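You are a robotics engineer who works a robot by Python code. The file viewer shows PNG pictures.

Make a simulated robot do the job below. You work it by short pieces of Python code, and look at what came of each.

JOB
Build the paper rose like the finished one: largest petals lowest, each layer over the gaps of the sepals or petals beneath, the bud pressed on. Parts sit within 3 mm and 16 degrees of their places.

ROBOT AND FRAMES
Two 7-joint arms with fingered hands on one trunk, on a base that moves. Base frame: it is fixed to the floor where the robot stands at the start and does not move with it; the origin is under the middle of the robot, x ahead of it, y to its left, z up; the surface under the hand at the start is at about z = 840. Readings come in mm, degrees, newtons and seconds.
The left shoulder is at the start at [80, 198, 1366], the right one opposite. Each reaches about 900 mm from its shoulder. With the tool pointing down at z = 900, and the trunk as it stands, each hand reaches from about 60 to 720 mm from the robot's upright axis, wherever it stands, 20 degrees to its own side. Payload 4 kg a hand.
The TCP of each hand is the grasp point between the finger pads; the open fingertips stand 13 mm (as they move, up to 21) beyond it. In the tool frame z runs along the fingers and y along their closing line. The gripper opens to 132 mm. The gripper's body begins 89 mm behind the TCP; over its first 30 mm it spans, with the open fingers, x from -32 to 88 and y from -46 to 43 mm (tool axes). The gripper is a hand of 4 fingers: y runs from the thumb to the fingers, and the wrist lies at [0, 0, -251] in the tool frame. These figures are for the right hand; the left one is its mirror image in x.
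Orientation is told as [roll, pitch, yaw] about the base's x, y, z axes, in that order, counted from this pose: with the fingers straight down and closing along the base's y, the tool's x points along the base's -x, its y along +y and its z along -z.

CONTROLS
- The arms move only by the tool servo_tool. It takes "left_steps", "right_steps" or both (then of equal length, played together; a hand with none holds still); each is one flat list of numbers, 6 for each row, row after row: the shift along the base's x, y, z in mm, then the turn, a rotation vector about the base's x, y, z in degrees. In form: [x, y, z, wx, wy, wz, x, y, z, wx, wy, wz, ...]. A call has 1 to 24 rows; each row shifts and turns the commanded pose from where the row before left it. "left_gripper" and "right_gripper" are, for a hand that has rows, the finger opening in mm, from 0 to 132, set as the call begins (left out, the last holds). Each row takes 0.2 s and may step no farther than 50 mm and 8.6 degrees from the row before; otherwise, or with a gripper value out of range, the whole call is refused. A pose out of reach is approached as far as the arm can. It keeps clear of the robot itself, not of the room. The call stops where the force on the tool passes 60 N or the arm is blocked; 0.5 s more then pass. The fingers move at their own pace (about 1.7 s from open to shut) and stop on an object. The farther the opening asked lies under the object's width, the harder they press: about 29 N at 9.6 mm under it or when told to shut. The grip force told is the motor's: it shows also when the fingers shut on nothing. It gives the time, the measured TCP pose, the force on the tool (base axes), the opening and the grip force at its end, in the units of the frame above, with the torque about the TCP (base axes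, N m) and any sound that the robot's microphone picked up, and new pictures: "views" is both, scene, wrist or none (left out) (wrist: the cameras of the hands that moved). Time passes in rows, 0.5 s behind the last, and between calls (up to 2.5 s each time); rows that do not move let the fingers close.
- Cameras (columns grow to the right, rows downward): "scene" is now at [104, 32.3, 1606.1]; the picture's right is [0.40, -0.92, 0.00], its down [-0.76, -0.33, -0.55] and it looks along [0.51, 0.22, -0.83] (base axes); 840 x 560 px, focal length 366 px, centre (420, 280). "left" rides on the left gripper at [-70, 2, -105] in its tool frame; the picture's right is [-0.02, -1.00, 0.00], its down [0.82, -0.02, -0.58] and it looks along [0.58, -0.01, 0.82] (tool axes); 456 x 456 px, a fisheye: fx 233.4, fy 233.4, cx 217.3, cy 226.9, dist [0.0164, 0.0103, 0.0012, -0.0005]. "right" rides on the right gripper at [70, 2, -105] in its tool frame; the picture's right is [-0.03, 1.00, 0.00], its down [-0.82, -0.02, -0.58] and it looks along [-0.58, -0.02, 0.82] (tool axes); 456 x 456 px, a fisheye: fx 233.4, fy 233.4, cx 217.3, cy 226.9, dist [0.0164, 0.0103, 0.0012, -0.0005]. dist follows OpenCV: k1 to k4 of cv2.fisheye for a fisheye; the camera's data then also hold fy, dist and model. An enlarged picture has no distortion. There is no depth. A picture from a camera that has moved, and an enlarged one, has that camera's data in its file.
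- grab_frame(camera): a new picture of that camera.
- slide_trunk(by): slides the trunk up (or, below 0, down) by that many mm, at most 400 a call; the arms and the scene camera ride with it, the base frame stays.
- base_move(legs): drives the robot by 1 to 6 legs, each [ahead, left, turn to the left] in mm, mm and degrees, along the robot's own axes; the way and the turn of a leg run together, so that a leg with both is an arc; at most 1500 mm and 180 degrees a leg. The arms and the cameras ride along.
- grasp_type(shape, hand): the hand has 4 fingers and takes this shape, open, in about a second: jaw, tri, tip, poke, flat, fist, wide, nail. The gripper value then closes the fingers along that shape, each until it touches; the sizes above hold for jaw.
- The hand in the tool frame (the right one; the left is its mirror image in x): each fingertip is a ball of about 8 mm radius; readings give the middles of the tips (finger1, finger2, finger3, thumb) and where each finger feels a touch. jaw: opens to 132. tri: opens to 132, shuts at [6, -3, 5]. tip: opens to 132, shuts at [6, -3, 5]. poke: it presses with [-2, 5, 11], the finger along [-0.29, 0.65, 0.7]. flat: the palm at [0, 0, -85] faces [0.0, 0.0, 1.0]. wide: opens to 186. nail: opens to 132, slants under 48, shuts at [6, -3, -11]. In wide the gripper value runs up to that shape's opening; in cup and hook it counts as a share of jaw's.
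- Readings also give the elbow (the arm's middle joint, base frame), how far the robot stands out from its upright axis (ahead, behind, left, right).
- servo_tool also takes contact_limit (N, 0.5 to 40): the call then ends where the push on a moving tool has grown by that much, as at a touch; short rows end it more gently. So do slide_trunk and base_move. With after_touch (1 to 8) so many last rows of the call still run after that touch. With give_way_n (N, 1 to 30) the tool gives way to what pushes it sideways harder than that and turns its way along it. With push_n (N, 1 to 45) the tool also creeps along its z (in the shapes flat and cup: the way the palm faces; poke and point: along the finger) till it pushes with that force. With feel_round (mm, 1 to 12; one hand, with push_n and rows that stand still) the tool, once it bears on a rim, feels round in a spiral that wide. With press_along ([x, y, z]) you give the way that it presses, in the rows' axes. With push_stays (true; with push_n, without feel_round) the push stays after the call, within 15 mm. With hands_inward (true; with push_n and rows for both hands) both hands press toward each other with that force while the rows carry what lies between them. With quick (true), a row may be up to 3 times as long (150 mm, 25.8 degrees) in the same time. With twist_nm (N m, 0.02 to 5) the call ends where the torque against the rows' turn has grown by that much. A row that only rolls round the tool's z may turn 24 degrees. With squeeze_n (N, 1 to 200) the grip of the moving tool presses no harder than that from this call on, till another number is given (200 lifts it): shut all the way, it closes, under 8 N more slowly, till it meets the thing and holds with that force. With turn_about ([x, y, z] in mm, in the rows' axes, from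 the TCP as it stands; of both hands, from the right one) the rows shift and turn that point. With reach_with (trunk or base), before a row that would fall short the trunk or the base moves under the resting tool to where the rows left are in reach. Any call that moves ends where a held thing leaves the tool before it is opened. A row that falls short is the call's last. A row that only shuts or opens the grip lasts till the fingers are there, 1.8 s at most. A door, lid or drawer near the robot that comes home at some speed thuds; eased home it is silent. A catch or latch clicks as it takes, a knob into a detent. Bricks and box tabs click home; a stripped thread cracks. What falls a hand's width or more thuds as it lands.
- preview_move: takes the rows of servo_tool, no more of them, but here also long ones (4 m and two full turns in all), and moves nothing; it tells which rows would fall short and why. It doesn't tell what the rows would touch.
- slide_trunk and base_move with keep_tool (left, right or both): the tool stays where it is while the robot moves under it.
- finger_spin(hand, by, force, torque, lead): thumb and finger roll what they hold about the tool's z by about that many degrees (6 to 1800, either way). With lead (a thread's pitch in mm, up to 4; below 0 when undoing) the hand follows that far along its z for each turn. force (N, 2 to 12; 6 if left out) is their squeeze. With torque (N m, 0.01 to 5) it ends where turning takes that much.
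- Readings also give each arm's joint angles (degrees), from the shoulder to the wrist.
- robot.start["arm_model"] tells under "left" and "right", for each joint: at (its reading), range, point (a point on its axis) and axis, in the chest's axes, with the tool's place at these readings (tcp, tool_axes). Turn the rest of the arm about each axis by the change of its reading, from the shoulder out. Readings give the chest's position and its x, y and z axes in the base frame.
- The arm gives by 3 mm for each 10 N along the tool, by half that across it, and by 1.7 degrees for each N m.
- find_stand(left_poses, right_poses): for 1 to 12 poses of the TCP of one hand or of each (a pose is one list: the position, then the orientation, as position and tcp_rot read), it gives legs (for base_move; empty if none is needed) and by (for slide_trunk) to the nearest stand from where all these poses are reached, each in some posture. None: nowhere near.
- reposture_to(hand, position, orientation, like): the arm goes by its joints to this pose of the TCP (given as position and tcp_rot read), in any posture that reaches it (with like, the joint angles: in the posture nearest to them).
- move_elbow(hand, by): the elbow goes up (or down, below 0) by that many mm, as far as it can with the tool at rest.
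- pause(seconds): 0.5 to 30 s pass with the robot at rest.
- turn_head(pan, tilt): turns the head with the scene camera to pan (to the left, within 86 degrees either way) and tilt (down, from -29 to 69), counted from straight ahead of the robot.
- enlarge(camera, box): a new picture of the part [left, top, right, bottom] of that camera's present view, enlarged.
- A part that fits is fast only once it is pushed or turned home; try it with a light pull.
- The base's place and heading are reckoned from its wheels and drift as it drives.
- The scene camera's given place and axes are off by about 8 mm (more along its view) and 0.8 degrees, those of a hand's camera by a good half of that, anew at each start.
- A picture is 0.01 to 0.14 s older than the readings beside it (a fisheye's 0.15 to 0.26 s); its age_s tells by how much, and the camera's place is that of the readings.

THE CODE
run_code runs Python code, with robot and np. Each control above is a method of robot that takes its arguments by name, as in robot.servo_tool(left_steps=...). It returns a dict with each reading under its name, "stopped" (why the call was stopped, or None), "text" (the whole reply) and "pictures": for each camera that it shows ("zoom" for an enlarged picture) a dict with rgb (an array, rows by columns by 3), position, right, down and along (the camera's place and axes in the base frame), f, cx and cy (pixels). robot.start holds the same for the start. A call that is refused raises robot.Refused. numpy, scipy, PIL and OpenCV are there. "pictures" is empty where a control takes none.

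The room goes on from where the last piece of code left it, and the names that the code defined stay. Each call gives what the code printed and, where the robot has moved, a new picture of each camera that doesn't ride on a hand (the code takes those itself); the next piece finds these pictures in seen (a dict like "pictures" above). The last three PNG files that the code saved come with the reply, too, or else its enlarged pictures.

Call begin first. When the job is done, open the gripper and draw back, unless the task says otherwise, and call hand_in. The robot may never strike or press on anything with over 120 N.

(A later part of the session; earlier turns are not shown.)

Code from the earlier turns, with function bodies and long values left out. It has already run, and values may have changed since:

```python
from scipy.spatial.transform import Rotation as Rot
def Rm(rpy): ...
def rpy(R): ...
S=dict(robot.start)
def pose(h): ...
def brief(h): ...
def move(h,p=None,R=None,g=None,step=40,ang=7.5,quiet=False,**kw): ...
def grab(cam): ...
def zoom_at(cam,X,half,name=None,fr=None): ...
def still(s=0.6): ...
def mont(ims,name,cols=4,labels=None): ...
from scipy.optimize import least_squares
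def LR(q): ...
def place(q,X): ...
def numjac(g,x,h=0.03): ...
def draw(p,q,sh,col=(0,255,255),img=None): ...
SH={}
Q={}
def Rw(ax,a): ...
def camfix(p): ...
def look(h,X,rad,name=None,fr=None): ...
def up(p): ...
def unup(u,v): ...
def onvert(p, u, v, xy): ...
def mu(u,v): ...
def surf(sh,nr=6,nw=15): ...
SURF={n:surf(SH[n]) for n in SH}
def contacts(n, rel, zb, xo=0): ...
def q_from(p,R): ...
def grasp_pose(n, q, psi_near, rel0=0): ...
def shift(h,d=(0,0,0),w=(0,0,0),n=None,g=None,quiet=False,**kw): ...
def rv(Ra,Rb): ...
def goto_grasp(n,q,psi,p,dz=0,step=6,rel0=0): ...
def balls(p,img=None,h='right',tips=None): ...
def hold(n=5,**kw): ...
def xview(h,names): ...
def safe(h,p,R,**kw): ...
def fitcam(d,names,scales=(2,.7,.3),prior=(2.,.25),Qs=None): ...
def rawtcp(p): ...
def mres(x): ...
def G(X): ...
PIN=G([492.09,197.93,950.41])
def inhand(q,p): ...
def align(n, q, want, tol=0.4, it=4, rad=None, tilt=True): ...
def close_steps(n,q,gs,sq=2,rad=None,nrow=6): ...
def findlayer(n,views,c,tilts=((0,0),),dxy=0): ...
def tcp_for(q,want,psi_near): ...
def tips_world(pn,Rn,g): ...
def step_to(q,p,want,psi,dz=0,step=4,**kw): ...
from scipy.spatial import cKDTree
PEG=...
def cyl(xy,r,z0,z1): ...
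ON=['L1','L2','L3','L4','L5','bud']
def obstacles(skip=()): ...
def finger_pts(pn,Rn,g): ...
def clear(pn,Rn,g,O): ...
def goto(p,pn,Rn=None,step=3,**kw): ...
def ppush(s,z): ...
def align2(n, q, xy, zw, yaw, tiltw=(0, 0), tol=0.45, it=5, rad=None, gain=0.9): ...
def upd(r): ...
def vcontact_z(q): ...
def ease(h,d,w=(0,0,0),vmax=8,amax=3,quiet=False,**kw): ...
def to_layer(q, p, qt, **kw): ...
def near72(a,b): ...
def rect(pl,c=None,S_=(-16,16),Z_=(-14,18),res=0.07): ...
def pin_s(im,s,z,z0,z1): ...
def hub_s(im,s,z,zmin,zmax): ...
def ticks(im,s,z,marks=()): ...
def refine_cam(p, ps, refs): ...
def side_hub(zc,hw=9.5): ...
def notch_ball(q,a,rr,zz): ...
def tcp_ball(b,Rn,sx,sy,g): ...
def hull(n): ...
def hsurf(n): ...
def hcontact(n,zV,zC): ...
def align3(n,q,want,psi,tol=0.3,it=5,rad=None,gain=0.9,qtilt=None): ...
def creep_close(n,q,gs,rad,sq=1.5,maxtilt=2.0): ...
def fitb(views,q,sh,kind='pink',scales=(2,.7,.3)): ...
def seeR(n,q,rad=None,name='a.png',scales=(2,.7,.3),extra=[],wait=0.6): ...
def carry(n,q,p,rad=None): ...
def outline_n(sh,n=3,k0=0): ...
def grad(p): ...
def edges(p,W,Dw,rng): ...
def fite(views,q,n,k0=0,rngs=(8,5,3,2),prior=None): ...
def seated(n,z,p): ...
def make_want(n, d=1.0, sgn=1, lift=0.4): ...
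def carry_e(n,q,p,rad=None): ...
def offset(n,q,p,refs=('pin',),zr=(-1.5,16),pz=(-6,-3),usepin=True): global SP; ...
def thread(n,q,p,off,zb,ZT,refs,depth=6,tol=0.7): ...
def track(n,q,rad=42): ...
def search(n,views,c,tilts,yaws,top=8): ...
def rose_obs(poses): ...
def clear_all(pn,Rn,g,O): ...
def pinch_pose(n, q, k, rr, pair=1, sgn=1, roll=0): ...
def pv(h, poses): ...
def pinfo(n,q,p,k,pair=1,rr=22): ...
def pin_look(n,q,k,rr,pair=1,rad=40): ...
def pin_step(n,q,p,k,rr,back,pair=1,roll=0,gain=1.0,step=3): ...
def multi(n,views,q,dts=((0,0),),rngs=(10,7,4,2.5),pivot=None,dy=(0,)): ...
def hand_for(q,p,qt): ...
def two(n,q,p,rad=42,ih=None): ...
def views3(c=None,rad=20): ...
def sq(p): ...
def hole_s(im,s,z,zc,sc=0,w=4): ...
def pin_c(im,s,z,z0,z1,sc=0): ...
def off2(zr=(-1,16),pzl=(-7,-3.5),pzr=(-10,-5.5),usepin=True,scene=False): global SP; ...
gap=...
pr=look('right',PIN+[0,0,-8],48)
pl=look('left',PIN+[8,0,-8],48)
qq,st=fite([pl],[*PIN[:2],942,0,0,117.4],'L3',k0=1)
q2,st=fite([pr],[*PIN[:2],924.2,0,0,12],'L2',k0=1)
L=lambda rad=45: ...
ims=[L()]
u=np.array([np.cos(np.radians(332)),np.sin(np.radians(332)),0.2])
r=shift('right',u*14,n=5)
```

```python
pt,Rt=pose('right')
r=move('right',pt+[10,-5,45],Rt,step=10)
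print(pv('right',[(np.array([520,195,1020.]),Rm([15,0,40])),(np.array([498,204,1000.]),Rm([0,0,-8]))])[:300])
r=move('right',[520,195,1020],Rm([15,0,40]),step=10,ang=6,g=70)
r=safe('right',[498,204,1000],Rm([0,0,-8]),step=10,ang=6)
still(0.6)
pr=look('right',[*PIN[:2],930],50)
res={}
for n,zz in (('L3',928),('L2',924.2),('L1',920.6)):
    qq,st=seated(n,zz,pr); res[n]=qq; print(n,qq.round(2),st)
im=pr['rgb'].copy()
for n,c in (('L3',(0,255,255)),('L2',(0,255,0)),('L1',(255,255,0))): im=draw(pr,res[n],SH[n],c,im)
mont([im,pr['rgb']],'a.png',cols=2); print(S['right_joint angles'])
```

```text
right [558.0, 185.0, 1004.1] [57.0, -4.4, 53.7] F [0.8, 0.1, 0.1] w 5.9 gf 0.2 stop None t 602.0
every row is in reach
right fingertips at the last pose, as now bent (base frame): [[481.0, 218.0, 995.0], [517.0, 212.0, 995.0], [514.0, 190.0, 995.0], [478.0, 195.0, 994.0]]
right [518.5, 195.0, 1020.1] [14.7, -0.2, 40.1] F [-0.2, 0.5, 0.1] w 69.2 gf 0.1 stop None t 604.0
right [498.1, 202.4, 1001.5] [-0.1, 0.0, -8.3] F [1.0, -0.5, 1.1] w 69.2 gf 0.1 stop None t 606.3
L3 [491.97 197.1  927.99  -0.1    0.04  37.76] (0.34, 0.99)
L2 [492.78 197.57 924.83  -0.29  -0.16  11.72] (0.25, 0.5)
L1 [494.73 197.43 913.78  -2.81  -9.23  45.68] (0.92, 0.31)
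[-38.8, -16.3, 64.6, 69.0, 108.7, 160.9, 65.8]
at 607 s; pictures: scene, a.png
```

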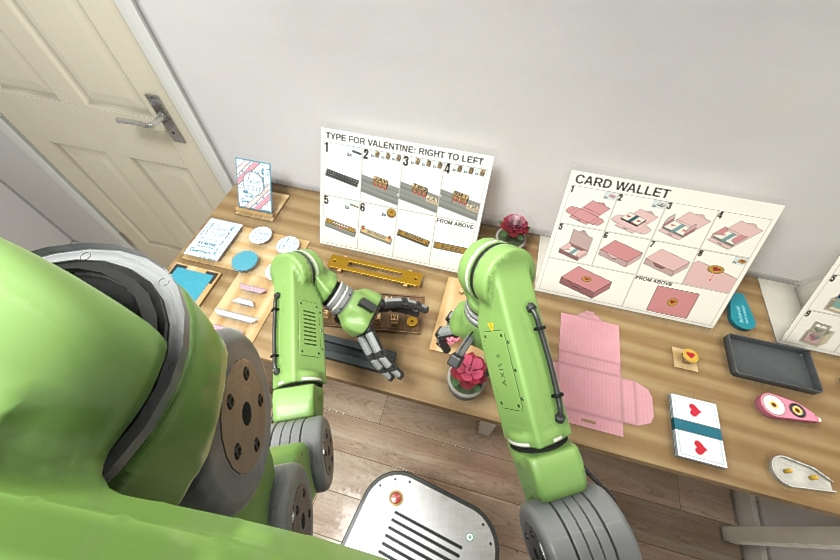

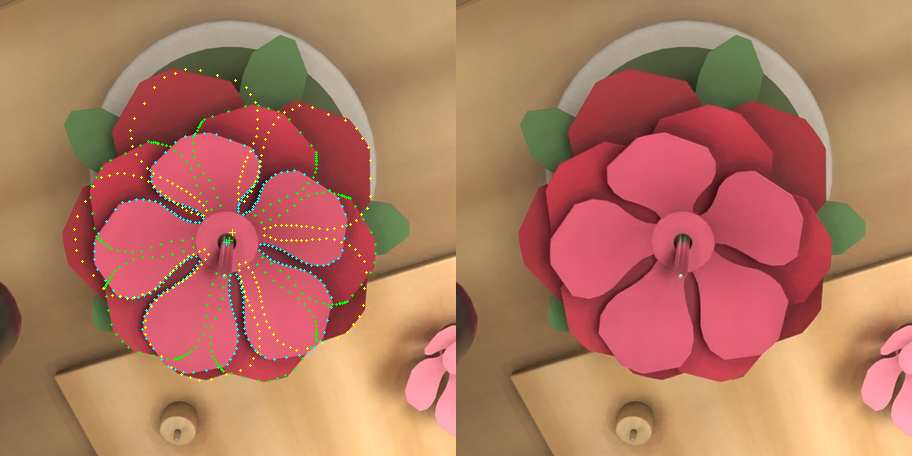

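```python
Q['L3']=np.array([*PIN[:2],928,0,0,37.8]); Q['L2'][5]=11.7
ON=[n for n in ON if n!='L3']; print(ON,PEG)
print(SH['L4'].round(2),SH['L5'].round(2))
def hand_pts(pn,Rn,g,h='right'):
    L=[];y=g/2+8
    for sx in(1,-1):
        for sy in(1,-1):
            a=np.array([sx*18,sy*y,5.]); b=a+[0,sy*18.5,-20]; c=b+[0,sy*(3+max(0,70-g)*0.3),-36]; d=np.array([sx*18,sy*36,-95.])
            for t in np.linspace(0,1,6): L.append([*(a+(b-a)*t),8+2.5*t])
            for t in np.linspace(0.2,1,5): L.append([*(b+(c-b)*t),11]); L.append([*(c+(d-c)*t),12])
            n_=np.array([0,sy*.73,.68]); u_=np.array([0,-sy*.68,.73])
            for o in([0,0,0],[3,0,0],[-3,0,0],3*u_,-3*u_): L.append([*(a+8*n_+o),2])
    for x in(-20,0,20):
        for yy in(-31,0,31):
            for zz in(-100,-125,-150): L.append([x,yy,zz,17])
    for zz in (-170,-200,-230,-251): L.append([0,0,zz,45])
    m=1 if h=='right' else -1
    L.append([m*75,2,-112,22]); L.append([m*50,2,-120,12])
    L=np.array(L); return pn+L[:,:3]@Rn.T,L[:,3]
def disc(c,r,z): 
    return np.array([[c[0]+a*np.cos(t),c[1]+a*np.sin(t),z] for a in np.linspace(0,r,14) for t in np.linspace(0,6.28,80)])
def clr(pn,Rn,g,O,h='right'):
    X,r=hand_pts(pn,Rn,g,h); d={k:round(float((t.query(X)[0]-r).min()),1) for k,t in O.items()}; d['board']=round(float((X[:,2]-r).min()-843.6),1); return d
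def petal_others(n,q,k):
    X=SURF[n]; ang=(np.degrees(np.arctan2(X[:,1],X[:,0]))-72*k+180)%360-180; return cKDTree(place(q,X[abs(ang)>36]))
OB=obstacles(skip=('L4',)); OB['pot']=cKDTree(cyl(PIN[:2],42,840,886)); OB['rose']=cKDTree(np.vstack([disc(PIN,50,917),disc(PIN,39,927),disc(PIN,34,936),disc(PIN,29,943)]))
for h,ks in (('right',(3,4)),('left',(0,1))):
  for k in ks:
    O=dict(OB); O['self']=petal_others('L4',Q['L4'],k)
    for sgn in(1,-1):
      for pair in(1,-1):
        out=[]
        for roll in range(-45,46,15):
            pp,Rp,sl=pinch_pose('L4',Q['L4'],k,19,pair,sgn,roll); d=clr(pp,Rp,10,O,h); kk=min(d,key=d.get); out.append(f'{roll}:{d[kk]}{kk}')
        print(h,k,sgn,pair,round(sl),' '.join(out))
```

```text
['L4', 'L5', 'bud'] {'L1': array([709.48700643, 288.32453052]), 'L2': array([733.38, 182.26]), 'L3': array([590.89685393, 158.37132299]), 'L4': array([572.7873836 , 267.26944729]), 'L5': array([662.02036195, 170.33777307]), 'bud': array([635.36577907, 277.70749515])}
[[ 7.01  3.54  0.06]
 [10.89  6.15  5.57]
 [12.95  8.61  8.91]
 [15.12  9.49 11.06]
 [16.59  9.64 12.31]
 [17.36  9.49 12.88]
 [19.54  8.65 14.2 ]
 [23.29  2.3  15.95]] [[ 6.88  3.51  0.25]
 [ 9.27  4.96  4.61]
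 [10.84  7.11  8.24]
 [12.6   7.72 10.5 ]
 [13.91  7.55 11.71]
 [14.56  7.25 12.24]
 [15.55  6.69 13.07]
 [18.22  1.8  14.59]]
right 3 1 1 42 -45:-16.6rose -30:-17.5rose -15:-19.5rose 0:3.5rose 15:-0.1board 30:-7.2board 45:-14.6board
right 3 1 -1 42 -45:-16.3rose -30:-15.8rose -15:-16.5rose 0:-3.5rose 15:5.0pot 30:4.9board 45:0.9L5
right 3 -1 1 42 -45:0.9L5 -30:4.9board -15:5.0pot 0:-1.3pot 15:-12.4rose 30:-15.8rose 45:-16.3rose
right 3 -1 -1 42 -45:-14.6board -30:-7.2board -15:-0.1board 0:5.1pegL3 15:6.3board 30:-11.5rose 45:-16.6rose
right 4 1 1 42 -45:-8.4bud -30:-9.5bud -15:-9.9bud 0:-4.1bud 15:-2.0bud 30:-8.7bud 45:-14.2board
right 4 1 -1 42 -45:-14.6board -30:-7.2board -15:-0.1board 0:5.1bud 15:-2.0bud 30:-8.7bud 45:-8.9bud
right 4 -1 1 42 -45:-8.9bud -30:-8.7bud -15:-2.0bud 0:5.1bud 15:-0.1board 30:-7.2board 45:-14.6board
right 4 -1 -1 42 -45:-14.2board -30:-8.7bud -15:-2.0bud 0:-4.1bud 15:-9.9bud 30:-9.5bud 45:-8.4bud
left 0 1 1 42 -45:2.9board -30:5.3board -15:6.7board 0:7.2board 15:0.7board 30:-6.5board 45:-13.8board
left 0 1 -1 42 -45:-14.4board -30:-9.2pegbud -15:-6.3pegbud 0:-2.6bud 15:0.1bud 30:3.2bud 45:3.1board
left 0 -1 1 42 -45:3.1board -30:3.2bud -15:0.1bud 0:-2.6bud 15:-6.3pegbud 30:-9.2pegbud 45:-14.4board
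left 0 -1 -1 42 -45:-13.8board -30:-6.5board -15:0.7board 0:7.2board 15:6.7board 30:5.3board 45:2.9board
left 1 1 1 42 -45:3.3board -30:5.6board -15:7.0board 0:7.3self 15:0.7board 30:-7.0rose 45:-15.9rose
left 1 1 -1 42 -45:-13.9board -30:-6.5board -15:0.7board 0:7.3self 15:7.0board 30:-2.8rose 45:-6.3rose
left 1 -1 1 42 -45:3.3board -30:5.6board -15:7.0board 0:7.3self 15:0.7board 30:-6.5board 45:-13.9board
left 1 -1 -1 42 -45:-15.9rose -30:-7.0rose -15:0.7board 0:7.3self 15:7.0board 30:5.6board 45:3.3board
at 607 s; pictures: none, as the robot has not moved
```

```python
O=dict(OB); O['self']=petal_others('L4',Q['L4'],3)
ORo={n:cKDTree(place(Q[n],SURF[n][::2])) for n in ('L1','L2','L3')}
for (k,sgn,pair,roll) in [(3,1,1,3),(3,1,1,7),(3,1,-1,20),(3,1,-1,27),(3,-1,1,-20),(4,1,-1,0)]:
    O['self']=petal_others('L4',Q['L4'],k)
    pp,Rp,sl=pinch_pose('L4',Q['L4'],k,19,pair,sgn,roll); d=clr(pp,Rp,10,O)
    print((k,sgn,pair,roll),pp.round(0),rpy(Rp).round(0),'cam',(pp+Rp@[70,2,-105]).round(0),{a:b for a,b in d.items() if b<25})
    print('   ',pv('right',[(np.array([pp[0],pp[1],1010]),Rm([15,0,rpy(Rp)[2]]) if sgn>0 else Rm([0,0,100])),(pp+[0,0,110],Rp),(pp,Rp)])[:200].split('\n')[0])
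    for phi in (294,366):
        out=[]
        for zh in (946,944,942,940):
            qt=np.array([*PIN[:2],zh,0,0,phi-72*k]); pn,Rn,_=pinch_pose('L4',qt,k,19,pair,sgn,roll); out.append((zh,min(clr(pn,Rn,0,ORo).values()),min(clr(pn,Rn,6,ORo).values())))
        print('    place',phi,rpy(Rn).round(0),out,pv('right',[(np.array([pn[0],pn[1],1010]),Rm([15,0,rpy(Rn)[2]]) if sgn>0 else Rm([0,0,100])),(pn+[0,0,50],Rn),(pn,Rn)])[:150].split('\n')[0])
```

```text
(3, 1, 1, 3) [593. 247. 874.] [48.  2.  9.] cam [539. 161. 948.] {'pegL3': 4.4, 'pegL4': 13.7, 'pegL5': 24.8, 'L5': 16.1, 'bud': 14.5, 'rose': 9.0, 'self': 6.5, 'board': 5.3}
    right hand would fall short: row 14, 15, 16, 17, 18, 19, 20, 21, 22, 23, 24 (row 14: joint 5 at its end (1 is at the shoulder); short by 3.0 mm and 4.0 degrees; another posture of the arm reaches the 
    place 294 [48.  2. 26.] [(946, 1.2, -0.8), (944, -0.4, -0.7), (942, -1.3, -2.1), (940, -1.9, -3.6)] right hand would fall short: row 24 (row 24: joint 5 at its end (1 is at the shoulder); short by 6.0 mm and 0.0 degrees; another posture of the arm re
    place 366 [48.  2. 98.] [(946, 1.2, -0.8), (944, -0.4, -0.7), (942, -1.3, -2.1), (940, -1.9, -3.6)] right hand would fall short: row 13, 14, 15, 16, 17, 18, 19, 20, 21, 22, 23 (row 13: joint 4, 6 at its end (1 is at the shoulder); short by 2.0 mm and
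(3, 1, 1, 7) [594. 248. 873.] [48.  5. 12.] cam [547. 160. 950.] {'pegL3': 4.3, 'pegL4': 13.7, 'pegL5': 21.6, 'pegbud': 23.8, 'L5': 11.8, 'bud': 13.4, 'rose': 16.4, 'self': 5.4, 'board': 3.6}
    right hand would fall short: row 14, 15, 16, 17, 18, 19, 20, 21, 22, 23, 24 (row 14: joint 5 at its end (1 is at the shoulder); short by 3.0 mm and 4.0 degrees; another posture of the arm reaches the 
    place 294 [48.  5. 29.] [(946, 1.2, -0.7), (944, -0.5, -0.4), (942, -1.3, -2.1), (940, -1.9, -3.6)] every row is in reach
    place 366 [ 48.   5. 101.] [(946, 1.2, -0.7), (944, -0.5, -0.4), (942, -1.3, -2.1), (940, -1.9, -3.6)] right hand would fall short: row 13, 14, 15, 16, 17, 18, 19, 20, 21, 22, 23 (row 13: joint 4, 6 at its end (1 is at the shoulder); short by 2.0 mm and
(3, 1, -1, 20) [561. 238. 878.] [50. 13. 22.] cam [542. 146. 962.] {'pegL3': 7.7, 'pegL4': 13.7, 'pot': 6.7, 'rose': 11.4, 'self': 8.0, 'board': 5.9}
    right hand would fall short: row 16, 17, 18, 19, 20, 21, 22, 23, 24 (row 16: joint 5 at its end (1 is at the shoulder); short by 2.0 mm and 4.0 degrees; another posture of the arm reaches the last pos
    place 294 [50. 13. 39.] [(946, 1.5, 0.1), (944, -0.2, -0.4), (942, -1.5, -2.1), (940, -2.0, -3.6)] every row is in reach
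    place 366 [ 50.  13. 111.] [(946, 1.5, 0.1), (944, -0.2, -0.4), (942, -1.5, -2.1), (940, -2.0, -3.6)] right hand would fall short: row 12, 13, 14, 15, 16, 17, 18, 19, 20, 21, 22, 23, 24 (row 12: joint 4, 6 at its end (1 is at the shoulder); short by 1.
(3, 1, -1, 27) [563. 237. 879.] [52. 18. 27.] cam [559. 144. 964.] {'pegL3': 8.5, 'pegL4': 13.7, 'L5': 21.7, 'pot': 8.8, 'rose': 13.1, 'self': 8.0, 'board': 5.2}
    right hand would fall short: row 17, 18, 19, 20, 21, 22, 23, 24 (row 17: joint 5 at its end (1 is at the shoulder); short by 12.0 mm and 0.0 degrees; another posture of the arm reaches the last pose; 
    place 294 [51. 18. 45.] [(946, 1.8, 0.6), (944, 0.0, -0.5), (942, -0.9, -2.2), (940, -2.1, -3.6)] right hand would fall short: row 16 (row 16: joint 4, 6 at its end (1 is at the shoulder); short by 2.0 mm and 5.0 degrees; another posture of the arm
    place 366 [ 51.  18. 117.] [(946, 1.8, 0.6), (944, 0.0, -0.5), (942, -0.9, -2.2), (940, -2.1, -3.6)] right hand would fall short: row 11, 12, 13, 14, 15, 16, 17, 18, 19, 20, 21, 22, 23, 24 (row 11: joint 4, 6 at its end (1 is at the shoulder); short b
(3, -1, 1, -20) [561. 238. 878.] [ -50.  -13. -158.] cam [669. 193. 926.] {'pegL3': 7.7, 'pegL4': 13.7, 'pot': 6.7, 'rose': 11.4, 'self': 8.0, 'board': 5.9}
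    right hand would fall short: row 14, 15, 16, 17, 18, 19, 20, 21, 22, 23, 24 (row 14: joint 5 at its end (1 is at the shoulder); short by 2.0 mm and 5.0 degrees; another posture of the arm reaches the 
    place 294 [ -50.  -13. -141.] [(946, 1.5, 0.1), (944, -0.2, -0.4), (942, -1.5, -2.1), (940, -2.0, -3.6)] every row is in reach
    place 366 [-50. -13. -69.] [(946, 1.5, 0.1), (944, -0.2, -0.4), (942, -1.5, -2.1), (940, -2.0, -3.6)] right hand would fall short: row 13, 14, 15, 16, 17, 18, 19, 20, 21, 22, 23, 24 (row 13: joint 4, 6 at its end (1 is at the shoulder); short by 2.0 mm
(4, 1, -1, 0) [592. 245. 874.] [48. -0. 78.] cam [653. 161. 945.] {'pegL4': 13.7, 'pegbud': 6.6, 'L5': 15.0, 'bud': 5.1, 'self': 7.3, 'board': 6.6}
    right hand would fall short: row 15, 16, 17, 18, 19, 20, 21, 22, 23, 24 (row 15: the arm is stretched; short by 3.0 mm and 3.0 degrees; the last pose is in reach with the trunk moved by -250.0 mm; wit
    place 294 [48. -0. 24.] [(946, 1.2, -0.8), (944, -0.5, -0.9), (942, -1.3, -2.1), (940, -1.9, -3.5)] right hand would fall short: row 24 (row 24: joint 5 at its end (1 is at the shoulder); short by 6.0 mm and 0.0 degrees; another posture of the arm re
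    place 366 [48.  0. 96.] [(946, 1.2, -0.8), (944, -0.5, -0.9), (942, -1.3, -2.1), (940, -1.9, -3.5)] right hand would fall short: row 13, 14, 15, 16, 17, 18, 19, 20, 21, 22, 23, 24 (row 13: joint 4, 6 at its end (1 is at the shoulder); short by 2.0 mm
at 607 s; pictures: scene
```

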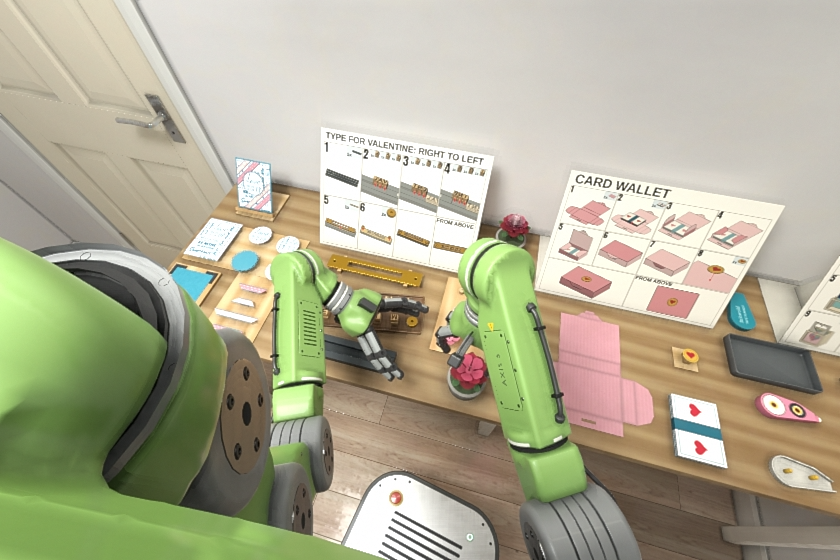

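```python
AM=robot.start['arm_model']
def fk(h,j,cp=None,cR=None,pts=False):
    m=AM[h]; R=np.eye(3); t=np.zeros(3); P=[]
    for i in range(7):
        a=np.array(m['axis'][i]); c=np.array(m['point'][i]); P.append(R@c+t)
        Ri=Rot.from_rotvec(a/np.linalg.norm(a)*np.radians(j[i]-m['at'][i])).as_matrix(); t=R@(c-Ri@c)+t; R=R@Ri
    p=R@np.array(m['tcp'])+t; Rt=R@np.array(m['tool_axes']).T
    cp=np.array(S['chest position']) if cp is None else cp; cR=np.array(S['chest axes']).T if cR is None else cR
    if pts: return np.array(P)@cR.T+cp
    return cp+cR@p,cR@Rt
for h in('right','left'):
    p_,R_=fk(h,S[h+'_joint angles']); print(p_.round(1),rpy(R_).round(1),S[h+'_position'],S[h+'_tcp_rot'])
def ik(h,pn,Rn,j0,cp=None,cR=None):
    rg=np.array(AM[h]['range']); mid=rg.mean(1); half=np.ptp(rg,axis=1)/2
    def f(j):
        p_,R_=fk(h,j,cp,cR); return np.r_[p_-pn,4*Rot.from_matrix(R_@Rn.T).as_rotvec(degrees=True),0.6*((j-mid)/half)**3]
    r=least_squares(f,np.clip(j0,rg[:,0]+1,rg[:,1]-1),bounds=(rg[:,0],rg[:,1]),max_nfev=80); j=r.x
    return j,np.linalg.norm(r.fun[:6]),(half-abs(j-mid)).min()
def iks(h,pn,Rn,cp=None,cR=None,n=10):
    rg=np.array(AM[h]['range']); rs=np.random.RandomState(0); out=[]
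    for i in range(n):
        j0=np.array([-25 if h=='right' else 25,0,50,60,*rs.uniform(-140,140,3)]); j,e,m=ik(h,pn,Rn,j0,cp,cR)
        if e<1 and all(abs(j-o[0]).max()>15 for o in out): out.append((j,m))
    return out
import time; t0=time.time()
for (k,sgn,pair,roll) in [(3,1,1,6),(3,1,-1,25)]:
    pp,Rp,sl=pinch_pose('L4',Q['L4'],k,19,pair,sgn,roll)
    print('pick',(k,sgn,pair,roll))
    for j,m in iks('right',pp,Rp): print('   ',j.round(0),round(m))
    for phi in (225.4,297.4,369.4):
        qt=np.array([*PIN[:2],945,0,0,phi-72*k]); pn,Rn,_=pinch_pose('L4',qt,k,19,pair,sgn,roll); print('place',phi)
        for j,m in iks('right',pn,Rn): print('   ',j.round(0),round(m))
print(time.time()-t0)
```

```text
[ 495.7  202.  1002. ] [ 0.1 -0.  -8.1] [498.3, 202.3, 1001.5] [0.0, 0.1, -8.1]
[489.4 333.4 945.3] [-0.5 55.  94.7] [492.6, 335.2, 944.5] [-0.2, 55.0, 95.0]
pick (3, 1, 1, 6)
    [ -14.    8.   39.   31. -162.  100.   55.] 2
    [ -14.   11.   26.   45.   81. -103.  -58.] 43
place 225.4
    [-18. -35.  20. 120.  50. -77. -10.] 27
place 297.4
    [ -10.   -8.   66.   32.   98. -139.  -49.] 25
    [-10.   0.  39.  59. 164. 152.  21.] 0
place 369.4
    [-33.  67. -12.  17. 119. 164. -52.] 0
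pick (3, 1, -1, 25)
    [ -14.   32.    9.   35.   90. -124.  -53.] 33
place 225.4
    [  -9.  -36.   32.  107. -161.   98.  105.] 3
    [  -9.  -29.   20.  114.   79. -100.  -13.] 33
place 297.4
    [ -13.    7.   64.    9.  112. -163.  -35.] 1
    [-13.   7.  64.  10. 144. 164.  -3.] 0
place 369.4
10.950742721557617
at 607 s; pictures: none, as the robot has not moved
```

```python
K4,RR4,ROLL4=3,19,5
pp,Rp,sl=pinch_pose('L4',Q['L4'],K4,RR4,1,1,ROLL4)
ph=np.array([560,40,1090.])
j,e,m=ik('right',ph,Rp,np.array([-25,-10,50,60,81,-103,-58.])); print(j.round(0),e,m); print(fk('right',j,pts=True).round(0))
j2,e,m=ik('right',pp,Rp,np.array([-14,11,26,45,81,-103,-58.])); print(fk('right',j2,pts=True).round(0))
r=safe('right',[520,120,1060],Rm([0,0,-8]),step=20)
r=safe('right',[540,20,1100],Rm([0,0,-8]),step=20,g=12)
try:
    r=upd(robot.reposture_to(hand='right',position=[float(x) for x in ph],orientation=[float(x) for x in rpy(Rp)],like=[float(x) for x in j]))
    brief('right'); print(S['right_joint angles'],S['right_elbow'],S['chest position'])
except robot.Refused as ex: print('refused',ex)
```

```text
[  14.  -19.   95.   26.  124. -164.  -20.] 0.8099111981865179 7.23332505003782e-12
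[[ 192.  -44. 1491.]
 [ 193.  -44. 1391.]
 [ 139.  -31. 1232.]
 [ 306.  -71. 1226.]
 [ 406.  -95. 1212.]
 [ 603. -143. 1256.]
 [ 591.  -92. 1210.]]
[[ 192.  -44. 1491.]
 [ 193.  -44. 1391.]
 [ 220.  -37. 1225.]
 [ 348.   -6. 1115.]
 [ 437.   16. 1066.]
 [ 637.   65. 1040.]
 [ 625.  116.  993.]]
right [519.3, 119.7, 1061.8] [0.1, 0.0, -8.1] F [0.0, -0.4, 0.3] w 69.2 gf 0.0 stop None t 608.6
SKIP [540, 20, 1100] right hand would fall short: row 3, 5, 7, 9, 11 (row 3: joint 3, 6 at its end (1 is at the shoulder); short by 9.0 mm and 0.0 degrees; no clear posture reaches the last pose from here; it does with the base -71.0 mm ahead and 71.0
right [561.5, 41.1, 1087.7] [48.5, 3.5, 9.9] F [-0.5, -0.2, -0.1] w 69.3 gf 0.1 stop None t 615.6
[14.0, -19.5, 89.6, 32.6, 124.9, -165.0, -18.3] [304.9, -69.0, 1221.3] [115.9, 154.1, 1404.9]
at 616 s; pictures: scene
```

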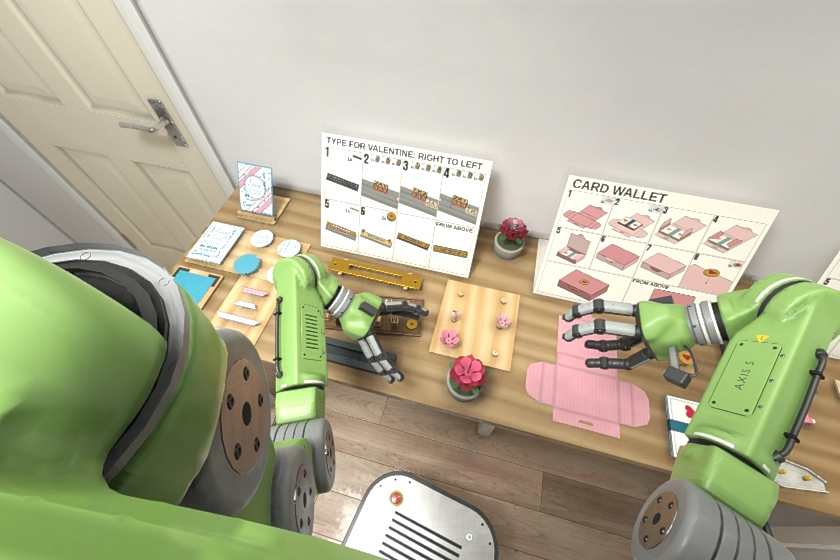

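```python
pre=pp-20*Rp[:,2]
O['self']=petal_others('L4',Q['L4'],3)
print([min(clr(pre+[0,0,dz],Rp,12,O).values()) for dz in (0,10,30,60,100)])
print(pv('right',[(pre+[0,0,110],Rp),(pre,Rp),(pp,Rp)])[:300])
r=safe('right',pre+[0,0,110],Rp,g=12,step=25); print(S['right_joint angles'])
r=safe('right',pre+[0,0,30],Rp,step=15); print(S['right_joint angles'],S['chest position'])
still(0.6)
pr=look('right',Q['L4'][:3]+[0,0,8],40); pl=look('left',Q['L4'][:3]+[0,-20,20],70)
qa,st=fite([pr],Q['L4'],'L4',k0=1,rngs=(12,8,5,3,2)); print(qa.round(2),st)
mont([draw(pr,qa,SH['L4']),draw(pl,Q['L4'],SH['L4'])[::-1,::-1],grab('right')['rgb']],'a.png',cols=3)
```

```text
[9.1, 18.6, 32.2, 33.9, 58.0]
every row is in reach
right fingertips at the last pose, as now bent (base frame): [[572.0, 276.0, 903.0], [607.0, 283.0, 901.0], [613.0, 226.0, 837.0], [578.0, 219.0, 839.0]]
right [596.1, 232.8, 998.4] [48.0, 3.4, 10.6] F [0.3, 0.1, 0.0] w 10.0 gf 0.0 stop None t 618.0
[-11.7, -2.7, 55.1, 45.4, 88.7, -118.8, -40.5]
right [597.9, 233.8, 914.2] [48.6, 3.8, 10.1] F [0.1, -0.2, 0.1] w 10.0 gf 0.0 stop None t 619.5
[-11.6, 3.7, 40.9, 40.7, 82.8, -107.0, -55.5] [116.3, 154.2, 1404.9]
[573.44 267.53 858.43   0.11  -0.09  60.45] (0.35, 0.75)
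at 620 s; pictures: scene, a.png
```

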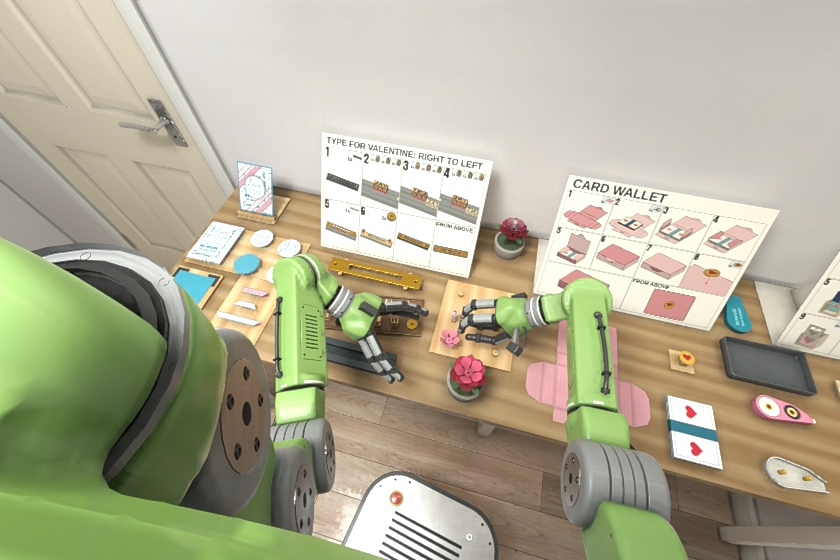

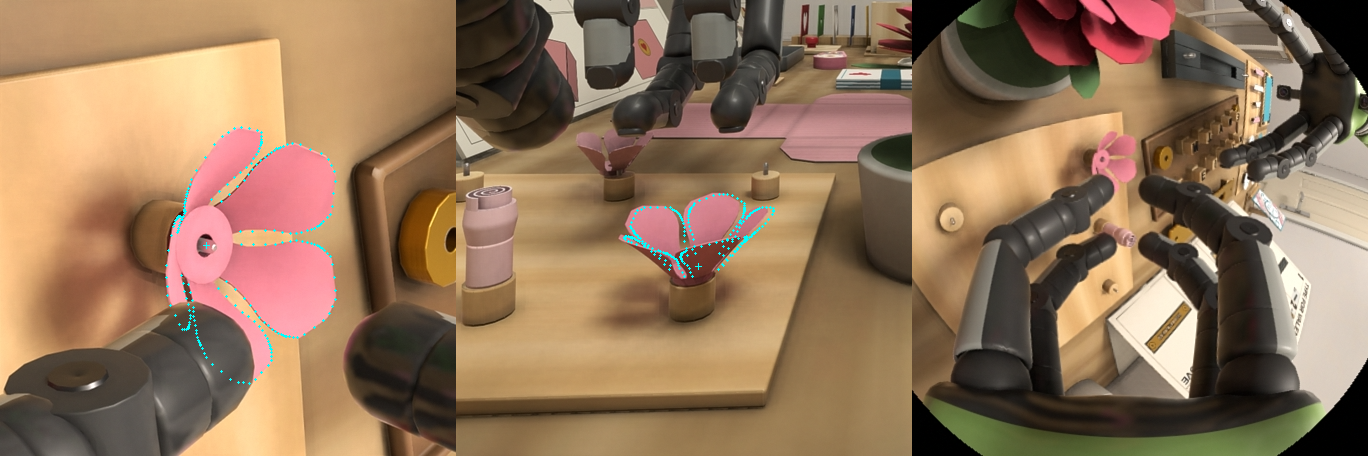

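```python
p=pr
pin_step('L4',qa,p,K4,RR4,17,1,ROLL4,step=4); qa,p=pin_look('L4',qa,K4,RR4,rad=34); ims=[p['over']]
pin_step('L4',qa,p,K4,RR4,9,1,ROLL4,gain=0.7); qa,p=pin_look('L4',qa,K4,RR4,rad=34); ims.append(p['over'])
pl=look('left',Q['L4'][:3]+[10,-20,10],60); ims.append(draw(pl,Q['L4'],SH['L4'])[::-1,::-1])
mont(ims,'a.png',cols=3)
```

```text
step [ -1.02   0.81 -30.8 ]
[572.16 266.88 859.5    0.23   0.2   60.24] (0.49, 0.72) F [-0.06, -0.11, 0.03] None 10.0 0.1
pinch mid: along 17.6 side 2.7 normal -1.49 | y-axis vs normal: along 0.2 side 0.2 | balls normal [ 12.2 -15.2]
step [-2.21  7.09 -5.33]
[573.15 267.61 858.89   0.38  -0.35  60.21] (0.51, 0.77) F [-0.62, -0.07, 0.15] None 10.0 0.1
pinch mid: along 8.8 side 0.5 normal 0.03 | y-axis vs normal: along 0.2 side 0.7 | balls normal [ 13.7 -13.7]
at 624 s; pictures: scene, a.png
```

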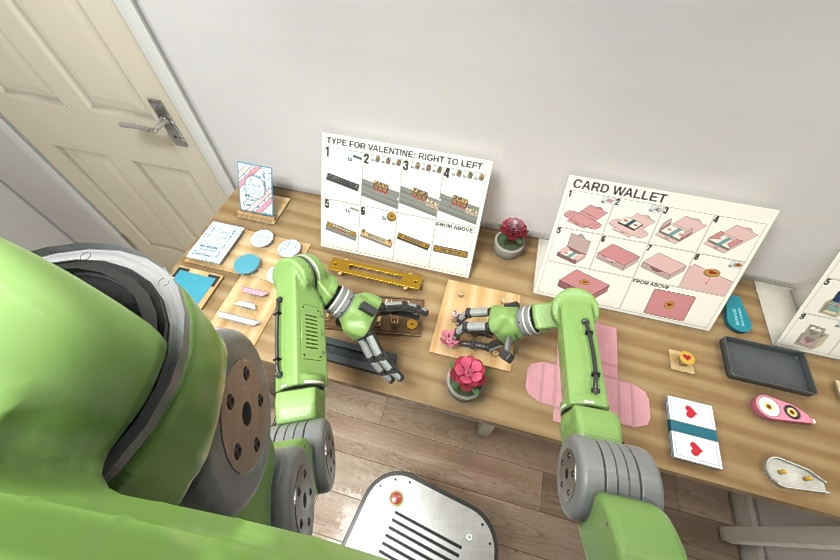

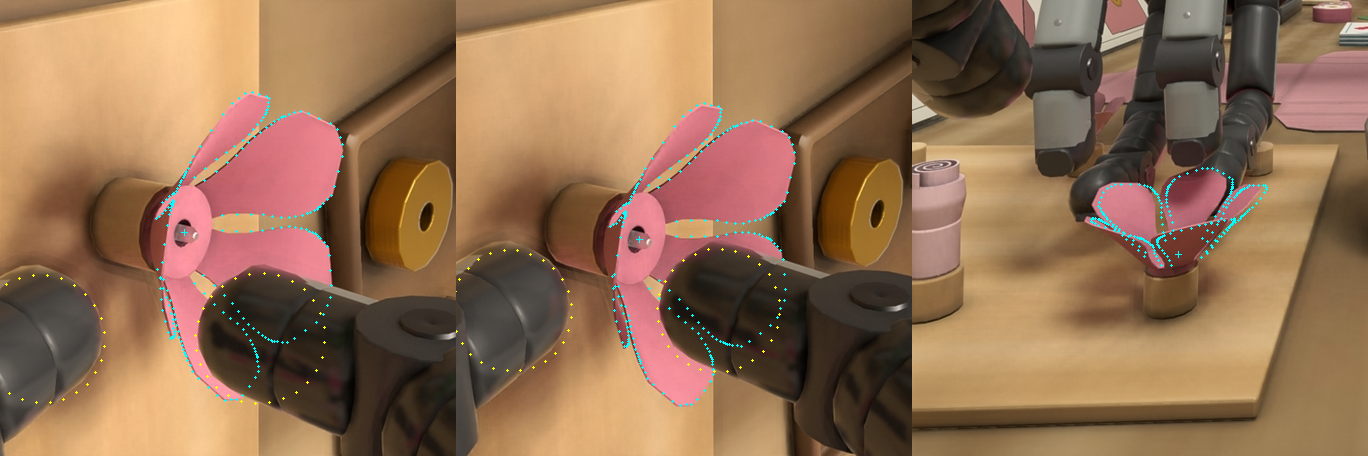

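```python
pin_step('L4',qa,p,K4,RR4,4,1,ROLL4,gain=0.3); qa,p=pin_look('L4',qa,K4,RR4,rad=34); ims=[p['over']]
pin_step('L4',qa,p,K4,RR4,0.7,1,ROLL4,gain=0.4); qa,p=pin_look('L4',qa,K4,RR4,rad=34); ims.append(p['over'])
pl=look('left',Q['L4'][:3]+[10,-20,10],60); ims.append(draw(pl,Q['L4'],SH['L4'])[::-1,::-1])
mont(ims,'a.png',cols=3)
```

```text
step [-0.71  3.67 -3.41]
[572.32 266.63 860.28   0.21  -0.02  60.48] (0.49, 0.73) F [-0.23, 0.06, -0.25] None 10.0 0.1
pinch mid: along 1.8 side -0.7 normal 0.18 | y-axis vs normal: along 0.3 side 0.5 | balls normal [ 13.9 -13.5]
step [ 0.2   0.94 -1.01]
[572.12 266.54 859.73   0.1   -0.01  60.39] (0.42, 0.74) F [0.14, -0.02, -0.07] None 10.0 0.1
pinch mid: along 1.1 side 0.9 normal 0.20 | y-axis vs normal: along 0.4 side 0.5 | balls normal [ 13.9 -13.5]
at 627 s; pictures: scene, a.png
```

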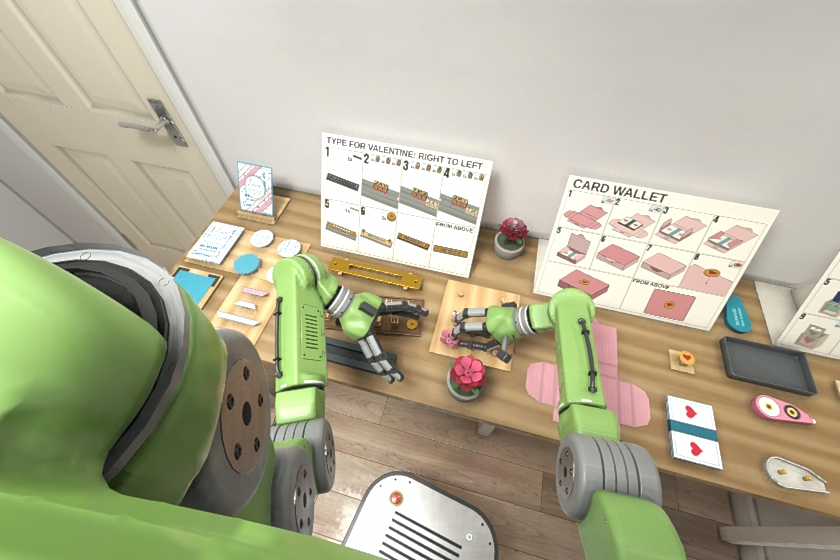

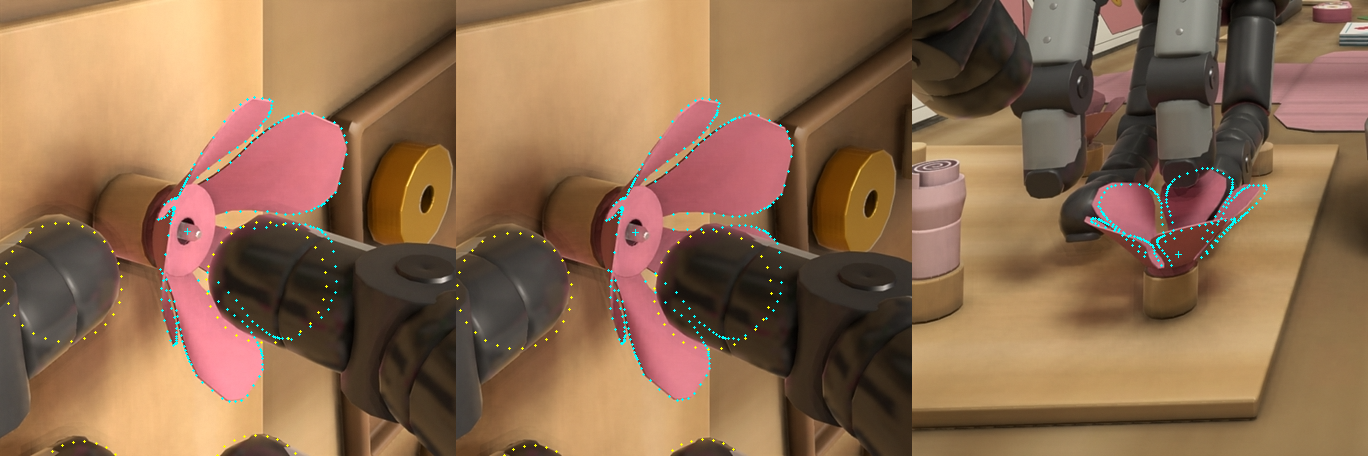

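```python
r=hold(6,right_gripper=6.0,squeeze_n=3); qa,p=pin_look('L4',qa,K4,RR4,rad=34); ims=[p['over']]
r=hold(10,right_gripper=0.0,squeeze_n=3); qa,p=pin_look('L4',qa,K4,RR4,rad=34); ims.append(p['over']); print(S['right_fingertips'])
t=S.get('right_touch')
if t and t[0] is not None and t[3] is not None:
    r=ease('right',[0,0,12],vmax=2); qa,p=carry_e('L4',qa,p); pinfo('L4',qa,p,K4,1,RR4); print(S.get('right_touch')); ims.append(p['over'])
pl=look('left',Q['L4'][:3]+[5,-10,14],45); ims.append(draw(pl,qa,SH['L4'])[::-1,::-1])
mont(ims,'a.png',cols=2)
```

```text
[572.05 266.32 859.9    0.03   0.07  60.36] (0.47, 0.77) F [-0.04, 0.33, 0.11] None 6.5 0.0
pinch mid: along 1.3 side 0.3 normal -0.00 | y-axis vs normal: along 0.5 side 0.4 | balls normal [ 11.4 -11.4]
[572.09 266.66 860.57   0.81   0.43  60.1 ] (0.44, 0.72) F [0.07, 0.16, 0.19] [[17.9, 0.9, 5.4], None, None, [17.7, -0.4, 4.1]] 0.1 3.2
pinch mid: along 1.5 side 0.8 normal -0.39 | y-axis vs normal: along -0.4 side 0.0 | balls normal [ 6.6 -7.4]
[[18.1, 6.6, 5.0], [-17.1, 8.0, 4.8], [-18.4, -4.5, 7.2], [18.0, -7.4, 4.4]]
right [592.1, 245.2, 887.9] [48.6, 3.8, 10.1] F [-0.5, 0.1, 0.3] w 0.1 gf 3.0 stop None t 634.4
L4 world [571.15 266.64 873.33   0.86   0.45  60.04] (0.41, 0.7) | in hand [-16.66   3.85 -28.28 -47.61  -4.05  51.63] | tcp [592.7 246.3 888. ]
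pinch mid: along 1.4 side 0.8 normal -0.37 | y-axis vs normal: along -0.4 side -0.0 | balls normal [ 6.6 -7.4]
[[17.9, -0.6, 4.8], None, None, [17.3, -1.2, 4.9]]
at 635 s; pictures: scene, a.png
```

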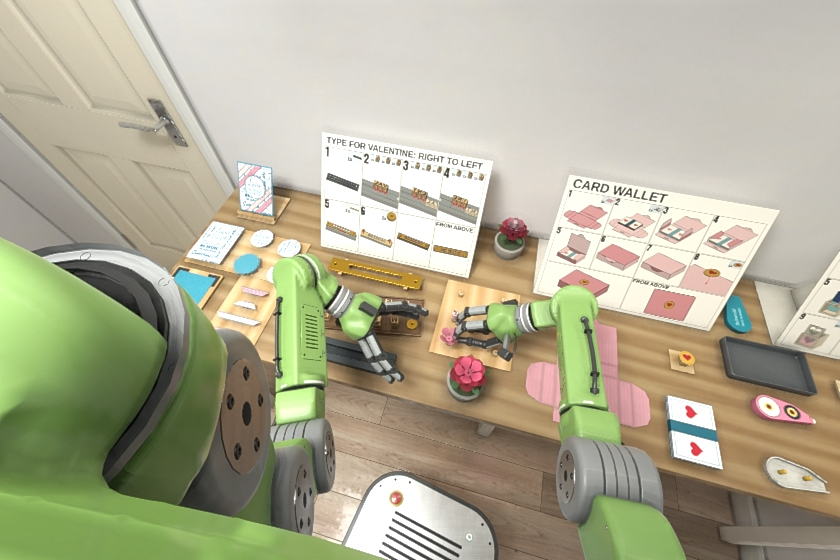

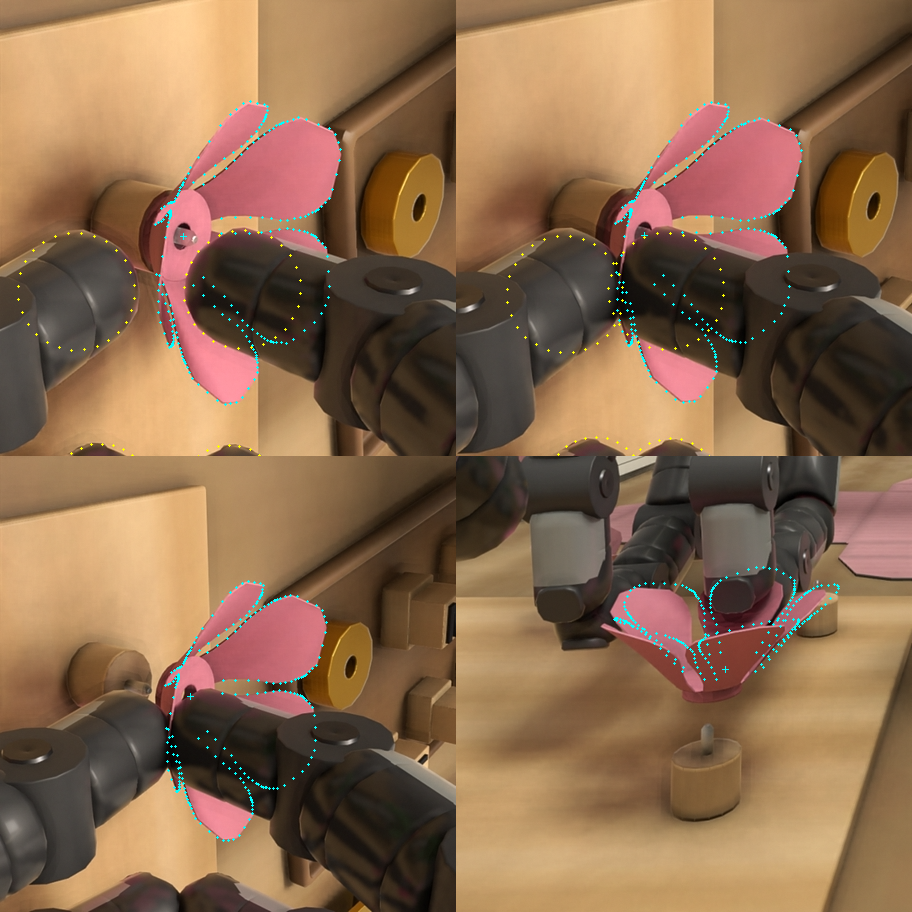

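```python
ON=[n for n in ON if n!='L4']
qt=np.array([*PIN[:2],947.7+3.5+10,0,0,224.5-216]); pn,Rn=hand_for(qa,p,qt); pt,Rt=pose('right'); p0=p
print(pn.round(1),rpy(Rn).round(1))
txt=pv('right',[(pt+[0,0,120],Rt),(pn+[0,0,30],Rn),(pn-[0,0,20],Rn)]); print(txt[:250])
if 'every row is in reach' in txt:
    r=ease('right',[0,0,120],vmax=10); print(S.get('right_touch'))
    if not r['stopped']:
        r=move('right',pn+[0,0,25],Rn,step=7,ang=3); print(S.get('right_touch'),S['right_joint angles'])
        qa,p,pl=two('L4',qa,p0,rad=36); pinfo('L4',qa,p,K4,1,RR4)
        mont([p['over'],pl['over'],grab('right')['rgb']],'a.png',cols=3)
```

```text
[490.4 168.7 976.3] [ 47.7   3.6 -41.5]
every row is in reach
right fingertips at the last pose, as now bent (base frame): [[485.0, 187.0, 959.0], [512.0, 164.0, 958.0], [506.0, 158.0, 947.0], [478.0, 181.0, 949.0]]
right [595.6, 246.5, 1005.8] [48.6, 3.8, 10.1] F [-0.5, 0.9, -1.0] w 0.1 gf 2.7 stop None t 639.3
[[18.2, 1.7, 4.8], None, None, [17.8, -1.7, 4.8]]
right [488.0, 166.8, 1006.2] [47.7, 3.7, -41.6] F [0.0, 0.6, -0.5] w 0.1 gf 2.6 stop None t 643.7
[[17.3, 0.2, 5.5], None, None, [17.6, -1.4, 4.5]] [-19.7, -60.4, 58.3, 103.7, 46.4, -72.0, -11.3]
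pred [490.81 197.25 990.9    0.04  -0.03   8.57] fit [490.73 197.2  990.87  -0.25   0.21   8.61] (0.73, 0.5) [[18.2, -0.2, 5.1], None, None, [18.1, -1.6, 5.3]] [0.22, -0.05, -0.09]
pinch mid: along 1.3 side 0.8 normal -0.44 | y-axis vs normal: along -0.0 side 0.0 | balls normal [ 6.6 -7.4]
at 644 s; pictures: scene, a.png
```

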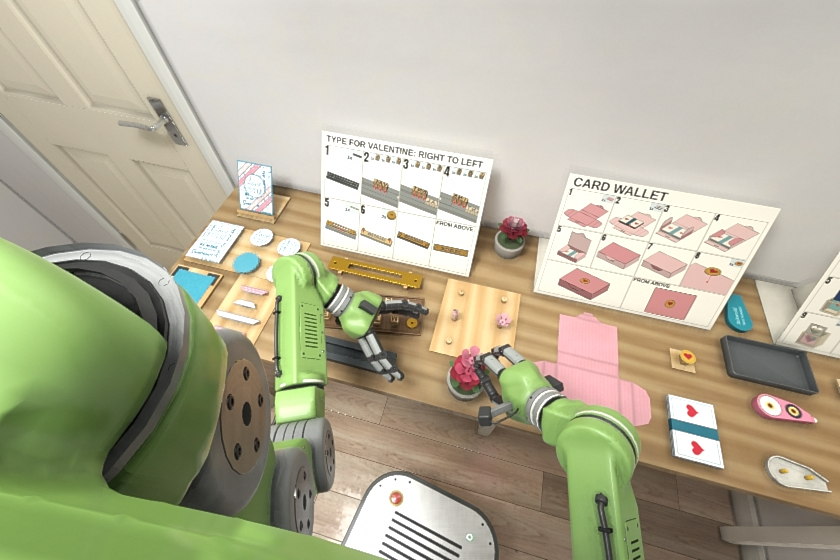

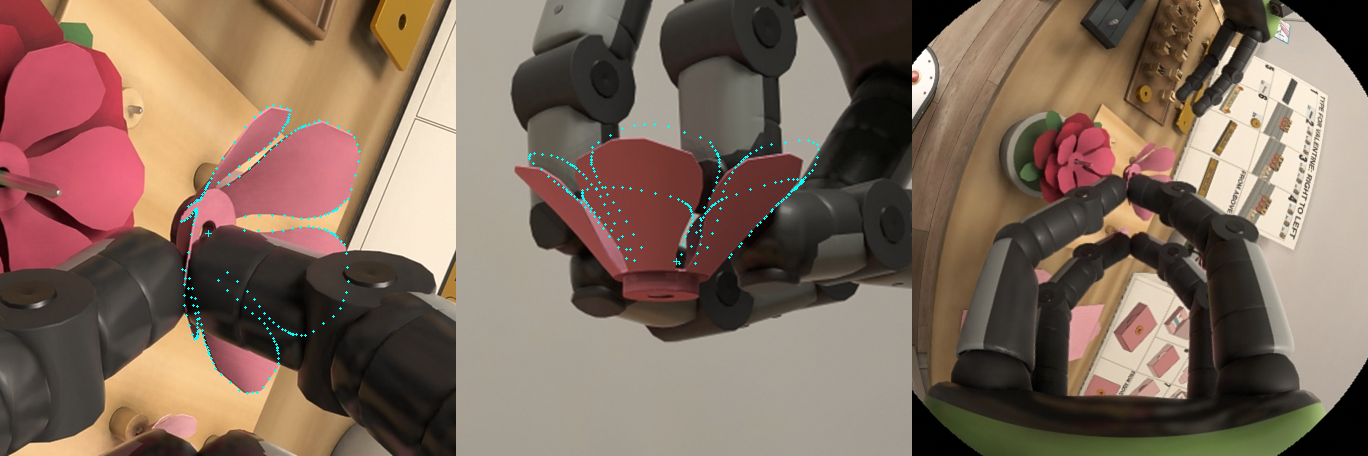

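```python
d=np.array([PIN[0],PIN[1],947.7+3.5+10])-qa[:3]+[-1.5,0,0]; print(d)
r=ease('right',d,vmax=3)
still(0.7); pr=look('right',PIN+[0,0,2],22); pl=look('left',PIN+[0,0,2],20)
A,s,z,e1=rect(pl); B,s,z,e2=rect(pr,Z_=(-12,20)); print(pr['position'],e1,e2)
sl_,zl_=rect(pl)[1:3]
qa,p=carry_e('L4',qa,p,rad=34)
mont([ticks(A,sl_,zl_),ticks(B,s,z),p['over']],'a.png',cols=3)
```

```text
[  0.51359175   0.83352367 -29.67415426]
right [490.1, 166.6, 973.2] [47.7, 3.7, -41.5] F [0.0, 0.4, 0.2] w 0.1 gf 3.3 stop None t 647.6
[ 391.61696997  156.74658403 1047.47736528] [-0.9985427  -0.05396735  0.        ] [ 0.37796323 -0.92582061  0.        ]
L4 world [492.59 197.11 957.94  -0.11   0.39   8.54] (0.47, 0.67) | in hand [-16.53   3.75 -28.76 -47.97  -3.92  51.61] | tcp [490.  167.7 973.4]
at 649 s; pictures: scene, a.png
```

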